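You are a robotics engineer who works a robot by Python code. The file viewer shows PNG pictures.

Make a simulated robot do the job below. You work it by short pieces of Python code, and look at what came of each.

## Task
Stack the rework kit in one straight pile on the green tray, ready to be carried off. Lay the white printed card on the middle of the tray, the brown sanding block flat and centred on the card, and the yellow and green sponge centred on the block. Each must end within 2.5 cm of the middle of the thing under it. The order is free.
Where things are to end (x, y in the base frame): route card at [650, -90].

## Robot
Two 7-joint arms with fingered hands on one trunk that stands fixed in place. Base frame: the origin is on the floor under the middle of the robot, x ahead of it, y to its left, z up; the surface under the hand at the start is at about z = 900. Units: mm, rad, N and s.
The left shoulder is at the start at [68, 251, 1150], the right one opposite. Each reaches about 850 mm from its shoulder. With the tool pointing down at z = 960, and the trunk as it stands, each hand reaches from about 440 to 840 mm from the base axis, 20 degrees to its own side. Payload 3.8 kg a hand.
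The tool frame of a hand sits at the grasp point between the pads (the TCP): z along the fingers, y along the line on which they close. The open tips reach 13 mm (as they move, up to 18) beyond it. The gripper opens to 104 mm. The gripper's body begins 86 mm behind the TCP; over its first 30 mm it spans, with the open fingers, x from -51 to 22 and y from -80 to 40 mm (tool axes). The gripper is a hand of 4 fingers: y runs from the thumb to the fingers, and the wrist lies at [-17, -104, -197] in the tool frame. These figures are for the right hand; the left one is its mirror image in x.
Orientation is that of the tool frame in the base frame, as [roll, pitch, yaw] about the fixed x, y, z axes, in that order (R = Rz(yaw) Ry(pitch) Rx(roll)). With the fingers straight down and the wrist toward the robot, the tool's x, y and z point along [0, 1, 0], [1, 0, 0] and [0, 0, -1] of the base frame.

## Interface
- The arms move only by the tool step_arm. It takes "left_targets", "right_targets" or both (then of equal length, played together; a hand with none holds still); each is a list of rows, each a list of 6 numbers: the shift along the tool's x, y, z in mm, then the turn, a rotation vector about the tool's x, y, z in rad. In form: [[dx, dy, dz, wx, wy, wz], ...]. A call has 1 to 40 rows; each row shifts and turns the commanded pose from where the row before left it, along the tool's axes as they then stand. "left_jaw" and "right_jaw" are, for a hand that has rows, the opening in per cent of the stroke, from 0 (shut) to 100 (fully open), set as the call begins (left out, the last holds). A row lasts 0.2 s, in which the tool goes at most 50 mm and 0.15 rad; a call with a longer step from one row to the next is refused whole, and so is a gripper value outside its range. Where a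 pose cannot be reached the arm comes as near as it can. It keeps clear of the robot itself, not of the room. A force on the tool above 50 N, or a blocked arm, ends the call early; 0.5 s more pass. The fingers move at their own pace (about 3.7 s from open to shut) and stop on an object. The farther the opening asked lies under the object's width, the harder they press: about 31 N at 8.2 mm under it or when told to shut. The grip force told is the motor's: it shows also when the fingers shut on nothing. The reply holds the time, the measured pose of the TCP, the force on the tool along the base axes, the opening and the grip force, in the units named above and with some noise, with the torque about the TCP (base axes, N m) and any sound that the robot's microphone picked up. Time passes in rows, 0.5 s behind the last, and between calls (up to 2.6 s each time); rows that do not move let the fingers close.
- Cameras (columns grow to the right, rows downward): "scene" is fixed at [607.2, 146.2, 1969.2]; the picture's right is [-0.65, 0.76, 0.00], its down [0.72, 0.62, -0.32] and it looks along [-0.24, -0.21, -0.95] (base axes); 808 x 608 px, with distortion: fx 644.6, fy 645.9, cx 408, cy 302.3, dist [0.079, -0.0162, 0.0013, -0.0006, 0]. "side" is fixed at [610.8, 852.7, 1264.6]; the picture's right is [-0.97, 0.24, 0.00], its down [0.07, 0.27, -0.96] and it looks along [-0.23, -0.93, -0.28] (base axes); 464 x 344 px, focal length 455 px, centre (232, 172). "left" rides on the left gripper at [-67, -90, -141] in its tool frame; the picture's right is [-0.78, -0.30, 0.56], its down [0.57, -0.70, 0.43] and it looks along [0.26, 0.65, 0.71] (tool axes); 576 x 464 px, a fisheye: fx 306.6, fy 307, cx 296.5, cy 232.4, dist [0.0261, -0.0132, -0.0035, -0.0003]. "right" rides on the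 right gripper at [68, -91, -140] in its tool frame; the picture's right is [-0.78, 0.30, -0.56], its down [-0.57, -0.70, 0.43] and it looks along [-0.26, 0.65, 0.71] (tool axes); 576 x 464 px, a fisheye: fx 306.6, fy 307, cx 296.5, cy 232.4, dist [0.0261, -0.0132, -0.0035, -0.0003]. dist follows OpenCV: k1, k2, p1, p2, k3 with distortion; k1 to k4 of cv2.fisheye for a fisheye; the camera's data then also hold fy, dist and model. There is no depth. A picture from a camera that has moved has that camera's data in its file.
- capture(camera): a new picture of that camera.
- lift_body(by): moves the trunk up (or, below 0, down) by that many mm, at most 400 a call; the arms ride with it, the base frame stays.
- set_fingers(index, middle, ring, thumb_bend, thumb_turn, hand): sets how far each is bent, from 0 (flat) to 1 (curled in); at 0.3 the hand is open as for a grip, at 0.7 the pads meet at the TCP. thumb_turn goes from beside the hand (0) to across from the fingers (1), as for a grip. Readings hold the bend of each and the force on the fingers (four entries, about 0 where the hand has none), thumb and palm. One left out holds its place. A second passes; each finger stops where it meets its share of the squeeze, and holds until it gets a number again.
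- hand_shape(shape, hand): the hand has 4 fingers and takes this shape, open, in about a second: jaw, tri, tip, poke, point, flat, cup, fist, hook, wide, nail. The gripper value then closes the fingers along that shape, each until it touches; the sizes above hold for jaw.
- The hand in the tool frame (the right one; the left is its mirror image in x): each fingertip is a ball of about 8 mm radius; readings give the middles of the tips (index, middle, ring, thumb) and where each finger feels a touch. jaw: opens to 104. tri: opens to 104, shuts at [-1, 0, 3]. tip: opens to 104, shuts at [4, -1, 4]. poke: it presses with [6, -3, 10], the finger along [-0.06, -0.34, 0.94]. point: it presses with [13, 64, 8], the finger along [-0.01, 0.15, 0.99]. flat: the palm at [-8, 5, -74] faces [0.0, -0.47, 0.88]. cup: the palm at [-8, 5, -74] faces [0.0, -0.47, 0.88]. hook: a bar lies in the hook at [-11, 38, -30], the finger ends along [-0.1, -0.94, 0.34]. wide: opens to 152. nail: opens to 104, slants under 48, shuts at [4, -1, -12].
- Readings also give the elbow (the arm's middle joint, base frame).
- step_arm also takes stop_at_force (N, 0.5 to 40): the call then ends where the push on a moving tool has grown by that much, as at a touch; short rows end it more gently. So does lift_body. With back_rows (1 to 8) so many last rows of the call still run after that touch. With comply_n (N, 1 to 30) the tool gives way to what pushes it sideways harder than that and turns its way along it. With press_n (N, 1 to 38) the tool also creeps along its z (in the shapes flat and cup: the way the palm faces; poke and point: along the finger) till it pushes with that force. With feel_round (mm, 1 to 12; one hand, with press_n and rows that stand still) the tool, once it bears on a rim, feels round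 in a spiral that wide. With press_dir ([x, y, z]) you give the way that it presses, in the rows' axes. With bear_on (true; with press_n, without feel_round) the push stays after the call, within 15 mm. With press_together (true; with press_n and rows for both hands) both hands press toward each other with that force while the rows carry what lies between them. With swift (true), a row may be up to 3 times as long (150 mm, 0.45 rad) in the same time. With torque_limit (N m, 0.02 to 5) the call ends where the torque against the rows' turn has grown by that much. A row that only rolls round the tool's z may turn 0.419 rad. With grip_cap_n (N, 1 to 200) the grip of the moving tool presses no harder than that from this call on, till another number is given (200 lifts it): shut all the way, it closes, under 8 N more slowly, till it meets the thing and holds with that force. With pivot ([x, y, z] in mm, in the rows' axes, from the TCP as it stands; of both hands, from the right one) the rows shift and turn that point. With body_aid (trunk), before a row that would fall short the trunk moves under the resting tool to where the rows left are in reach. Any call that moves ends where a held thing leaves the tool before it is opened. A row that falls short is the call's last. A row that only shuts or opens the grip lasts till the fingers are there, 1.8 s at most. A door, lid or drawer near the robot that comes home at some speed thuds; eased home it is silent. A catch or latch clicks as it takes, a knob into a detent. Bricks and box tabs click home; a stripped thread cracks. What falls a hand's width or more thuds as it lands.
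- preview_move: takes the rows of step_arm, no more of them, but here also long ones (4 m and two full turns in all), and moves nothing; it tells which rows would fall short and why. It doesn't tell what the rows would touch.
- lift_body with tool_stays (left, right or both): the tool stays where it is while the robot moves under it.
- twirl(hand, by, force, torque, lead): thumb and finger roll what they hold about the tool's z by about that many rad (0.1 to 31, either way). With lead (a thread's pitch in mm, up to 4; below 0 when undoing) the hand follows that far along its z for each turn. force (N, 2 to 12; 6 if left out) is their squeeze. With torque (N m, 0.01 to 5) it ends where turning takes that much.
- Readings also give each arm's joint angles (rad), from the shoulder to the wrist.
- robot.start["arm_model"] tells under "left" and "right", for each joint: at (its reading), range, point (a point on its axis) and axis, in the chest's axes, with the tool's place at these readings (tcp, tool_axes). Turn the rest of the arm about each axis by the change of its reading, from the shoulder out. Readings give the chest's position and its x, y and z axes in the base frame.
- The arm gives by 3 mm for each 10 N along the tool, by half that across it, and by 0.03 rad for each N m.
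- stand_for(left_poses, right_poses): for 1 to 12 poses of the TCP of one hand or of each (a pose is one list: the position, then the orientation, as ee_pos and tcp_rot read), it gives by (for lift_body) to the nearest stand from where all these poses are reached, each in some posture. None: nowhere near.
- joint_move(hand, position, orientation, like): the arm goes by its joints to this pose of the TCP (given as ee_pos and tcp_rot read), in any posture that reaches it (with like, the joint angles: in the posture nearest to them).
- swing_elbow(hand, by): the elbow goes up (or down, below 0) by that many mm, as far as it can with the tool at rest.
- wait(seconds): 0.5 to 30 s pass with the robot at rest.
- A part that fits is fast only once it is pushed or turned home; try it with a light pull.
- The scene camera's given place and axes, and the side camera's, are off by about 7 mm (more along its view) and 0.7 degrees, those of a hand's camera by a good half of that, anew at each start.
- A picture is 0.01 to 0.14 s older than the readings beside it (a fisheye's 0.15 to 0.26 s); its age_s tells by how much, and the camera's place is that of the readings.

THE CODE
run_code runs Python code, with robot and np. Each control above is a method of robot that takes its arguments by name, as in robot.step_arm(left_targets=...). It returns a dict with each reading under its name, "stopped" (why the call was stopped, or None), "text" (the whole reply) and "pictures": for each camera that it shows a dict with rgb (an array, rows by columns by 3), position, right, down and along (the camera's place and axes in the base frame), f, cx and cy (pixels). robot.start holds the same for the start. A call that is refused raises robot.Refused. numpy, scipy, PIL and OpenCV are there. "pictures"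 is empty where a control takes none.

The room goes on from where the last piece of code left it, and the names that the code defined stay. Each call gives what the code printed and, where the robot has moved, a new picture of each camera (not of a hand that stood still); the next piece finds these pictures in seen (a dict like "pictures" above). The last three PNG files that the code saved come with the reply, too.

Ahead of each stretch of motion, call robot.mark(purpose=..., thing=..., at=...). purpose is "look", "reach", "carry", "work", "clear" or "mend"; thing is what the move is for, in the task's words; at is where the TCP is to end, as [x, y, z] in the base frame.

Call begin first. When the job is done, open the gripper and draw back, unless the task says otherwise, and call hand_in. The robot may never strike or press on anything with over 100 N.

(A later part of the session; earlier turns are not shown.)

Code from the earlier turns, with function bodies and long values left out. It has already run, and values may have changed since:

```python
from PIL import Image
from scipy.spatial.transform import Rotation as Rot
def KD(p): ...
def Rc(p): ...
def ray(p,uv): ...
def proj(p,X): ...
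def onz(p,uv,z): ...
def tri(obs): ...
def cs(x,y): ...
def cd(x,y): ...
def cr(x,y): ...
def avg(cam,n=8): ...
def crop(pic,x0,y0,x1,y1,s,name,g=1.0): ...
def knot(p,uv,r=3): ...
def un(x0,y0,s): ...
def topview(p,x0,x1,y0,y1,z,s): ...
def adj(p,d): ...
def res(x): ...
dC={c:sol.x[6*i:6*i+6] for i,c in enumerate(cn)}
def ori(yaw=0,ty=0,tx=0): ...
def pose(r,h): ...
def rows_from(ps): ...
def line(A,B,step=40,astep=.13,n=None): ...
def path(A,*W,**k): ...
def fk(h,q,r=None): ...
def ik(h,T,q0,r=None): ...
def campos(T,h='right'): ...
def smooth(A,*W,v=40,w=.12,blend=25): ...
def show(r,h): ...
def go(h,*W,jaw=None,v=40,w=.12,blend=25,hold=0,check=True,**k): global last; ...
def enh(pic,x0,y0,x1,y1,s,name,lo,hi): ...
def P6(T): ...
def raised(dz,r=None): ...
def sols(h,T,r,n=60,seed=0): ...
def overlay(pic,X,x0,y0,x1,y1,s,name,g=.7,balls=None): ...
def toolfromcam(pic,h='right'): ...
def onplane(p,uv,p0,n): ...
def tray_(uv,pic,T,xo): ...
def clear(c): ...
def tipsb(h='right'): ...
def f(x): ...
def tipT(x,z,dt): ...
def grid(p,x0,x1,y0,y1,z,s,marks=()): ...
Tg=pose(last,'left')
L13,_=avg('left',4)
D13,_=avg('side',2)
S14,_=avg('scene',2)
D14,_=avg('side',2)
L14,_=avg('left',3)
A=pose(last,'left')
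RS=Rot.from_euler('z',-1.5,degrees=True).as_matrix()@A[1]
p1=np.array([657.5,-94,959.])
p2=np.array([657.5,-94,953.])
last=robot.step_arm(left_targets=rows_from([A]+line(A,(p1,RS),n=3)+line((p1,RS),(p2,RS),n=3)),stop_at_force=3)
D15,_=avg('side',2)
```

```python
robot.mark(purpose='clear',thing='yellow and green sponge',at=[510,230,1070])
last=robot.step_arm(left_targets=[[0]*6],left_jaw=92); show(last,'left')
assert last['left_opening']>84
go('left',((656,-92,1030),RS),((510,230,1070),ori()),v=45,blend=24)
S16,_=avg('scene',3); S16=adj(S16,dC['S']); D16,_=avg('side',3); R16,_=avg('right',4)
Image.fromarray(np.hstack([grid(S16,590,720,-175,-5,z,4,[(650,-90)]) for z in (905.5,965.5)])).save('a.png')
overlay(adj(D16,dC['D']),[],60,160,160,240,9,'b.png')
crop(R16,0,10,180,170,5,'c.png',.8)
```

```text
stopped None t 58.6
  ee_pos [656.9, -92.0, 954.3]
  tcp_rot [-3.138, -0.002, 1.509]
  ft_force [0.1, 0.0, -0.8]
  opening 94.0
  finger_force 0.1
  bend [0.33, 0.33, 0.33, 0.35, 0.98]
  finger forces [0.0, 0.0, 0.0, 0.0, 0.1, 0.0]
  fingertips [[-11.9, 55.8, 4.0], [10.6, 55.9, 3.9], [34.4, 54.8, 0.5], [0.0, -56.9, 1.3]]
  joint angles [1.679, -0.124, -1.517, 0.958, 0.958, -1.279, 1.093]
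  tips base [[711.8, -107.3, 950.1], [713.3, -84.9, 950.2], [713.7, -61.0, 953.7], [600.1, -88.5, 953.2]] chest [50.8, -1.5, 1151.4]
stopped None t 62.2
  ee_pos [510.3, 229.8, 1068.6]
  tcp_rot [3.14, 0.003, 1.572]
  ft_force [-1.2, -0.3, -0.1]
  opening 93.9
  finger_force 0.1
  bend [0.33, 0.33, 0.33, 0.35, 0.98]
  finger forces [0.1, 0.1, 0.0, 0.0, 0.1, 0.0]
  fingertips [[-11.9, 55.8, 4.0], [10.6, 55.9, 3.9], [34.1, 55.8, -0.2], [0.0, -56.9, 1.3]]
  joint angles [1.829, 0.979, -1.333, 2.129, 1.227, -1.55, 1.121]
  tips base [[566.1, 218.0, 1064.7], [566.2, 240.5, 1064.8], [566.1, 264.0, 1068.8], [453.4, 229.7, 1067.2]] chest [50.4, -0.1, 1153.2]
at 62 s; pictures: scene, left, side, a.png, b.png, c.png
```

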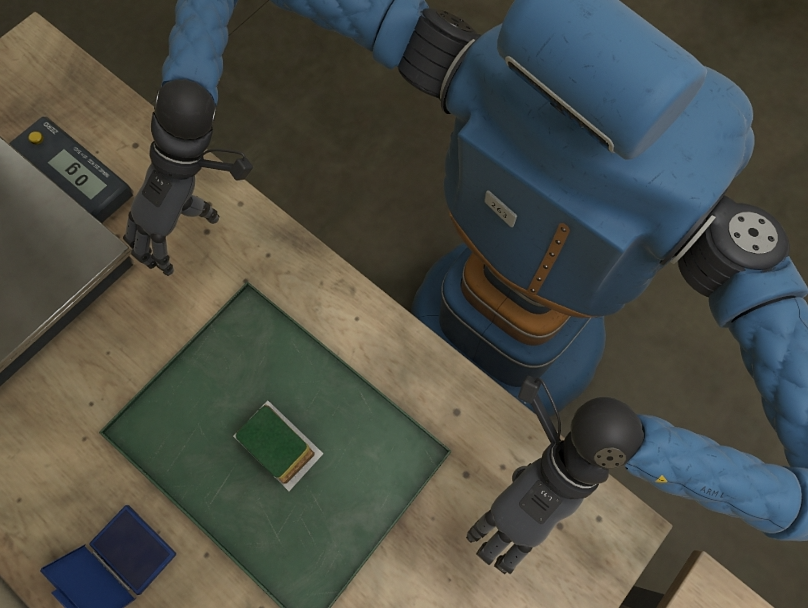

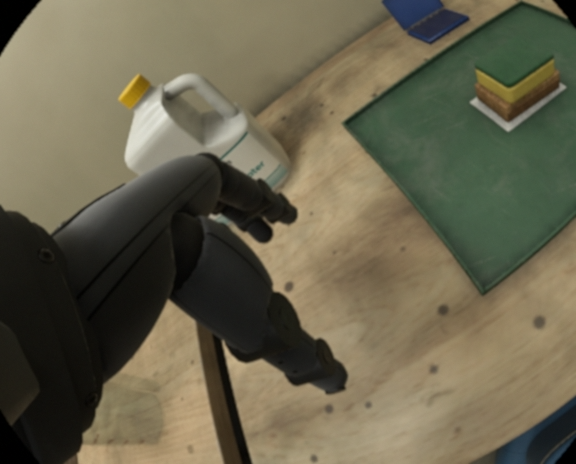

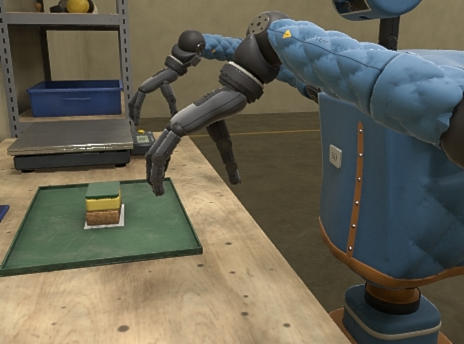

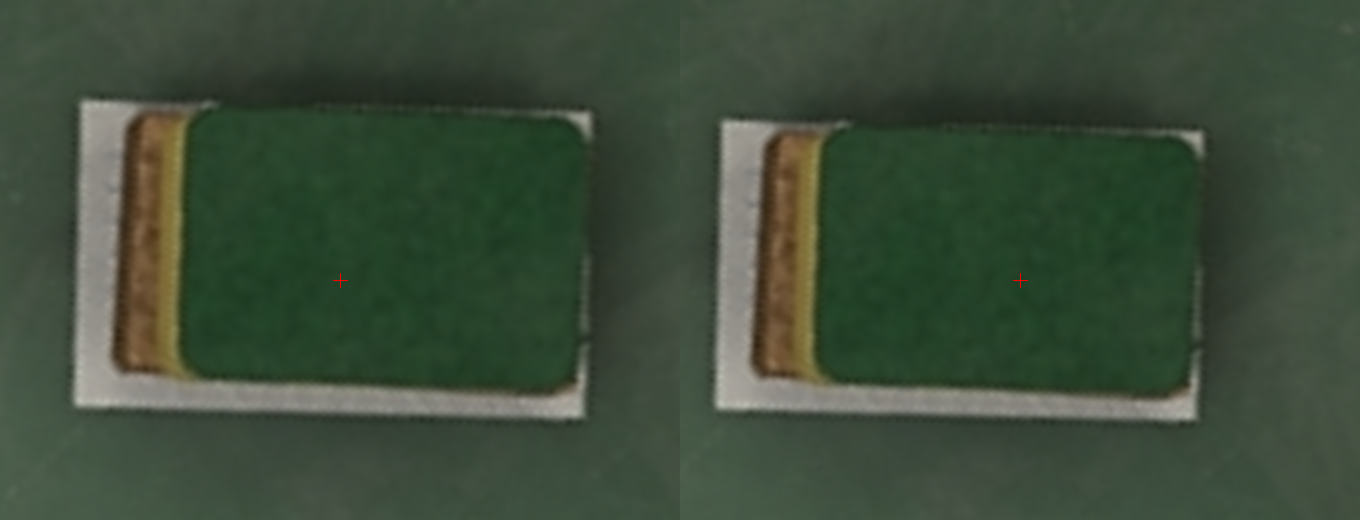

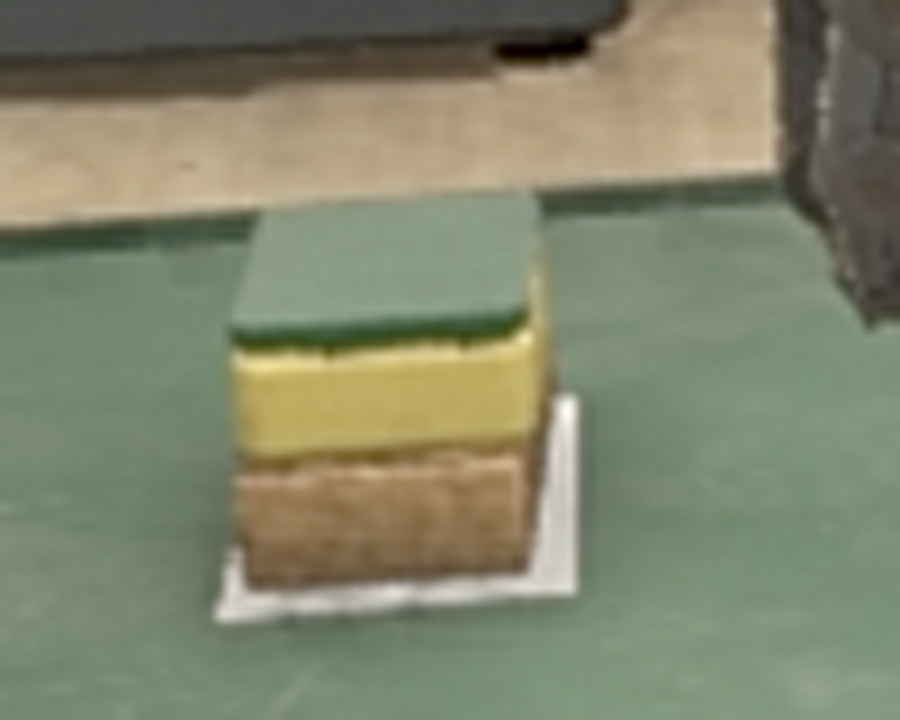

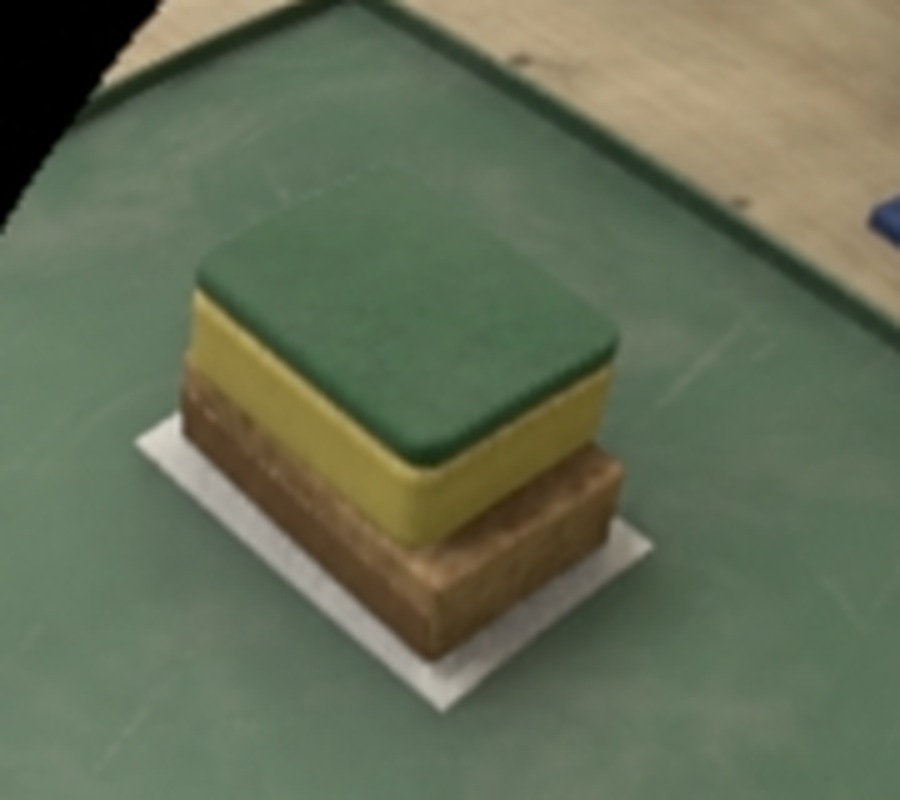

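Request:
hand_in()

```text
Handed in.
```

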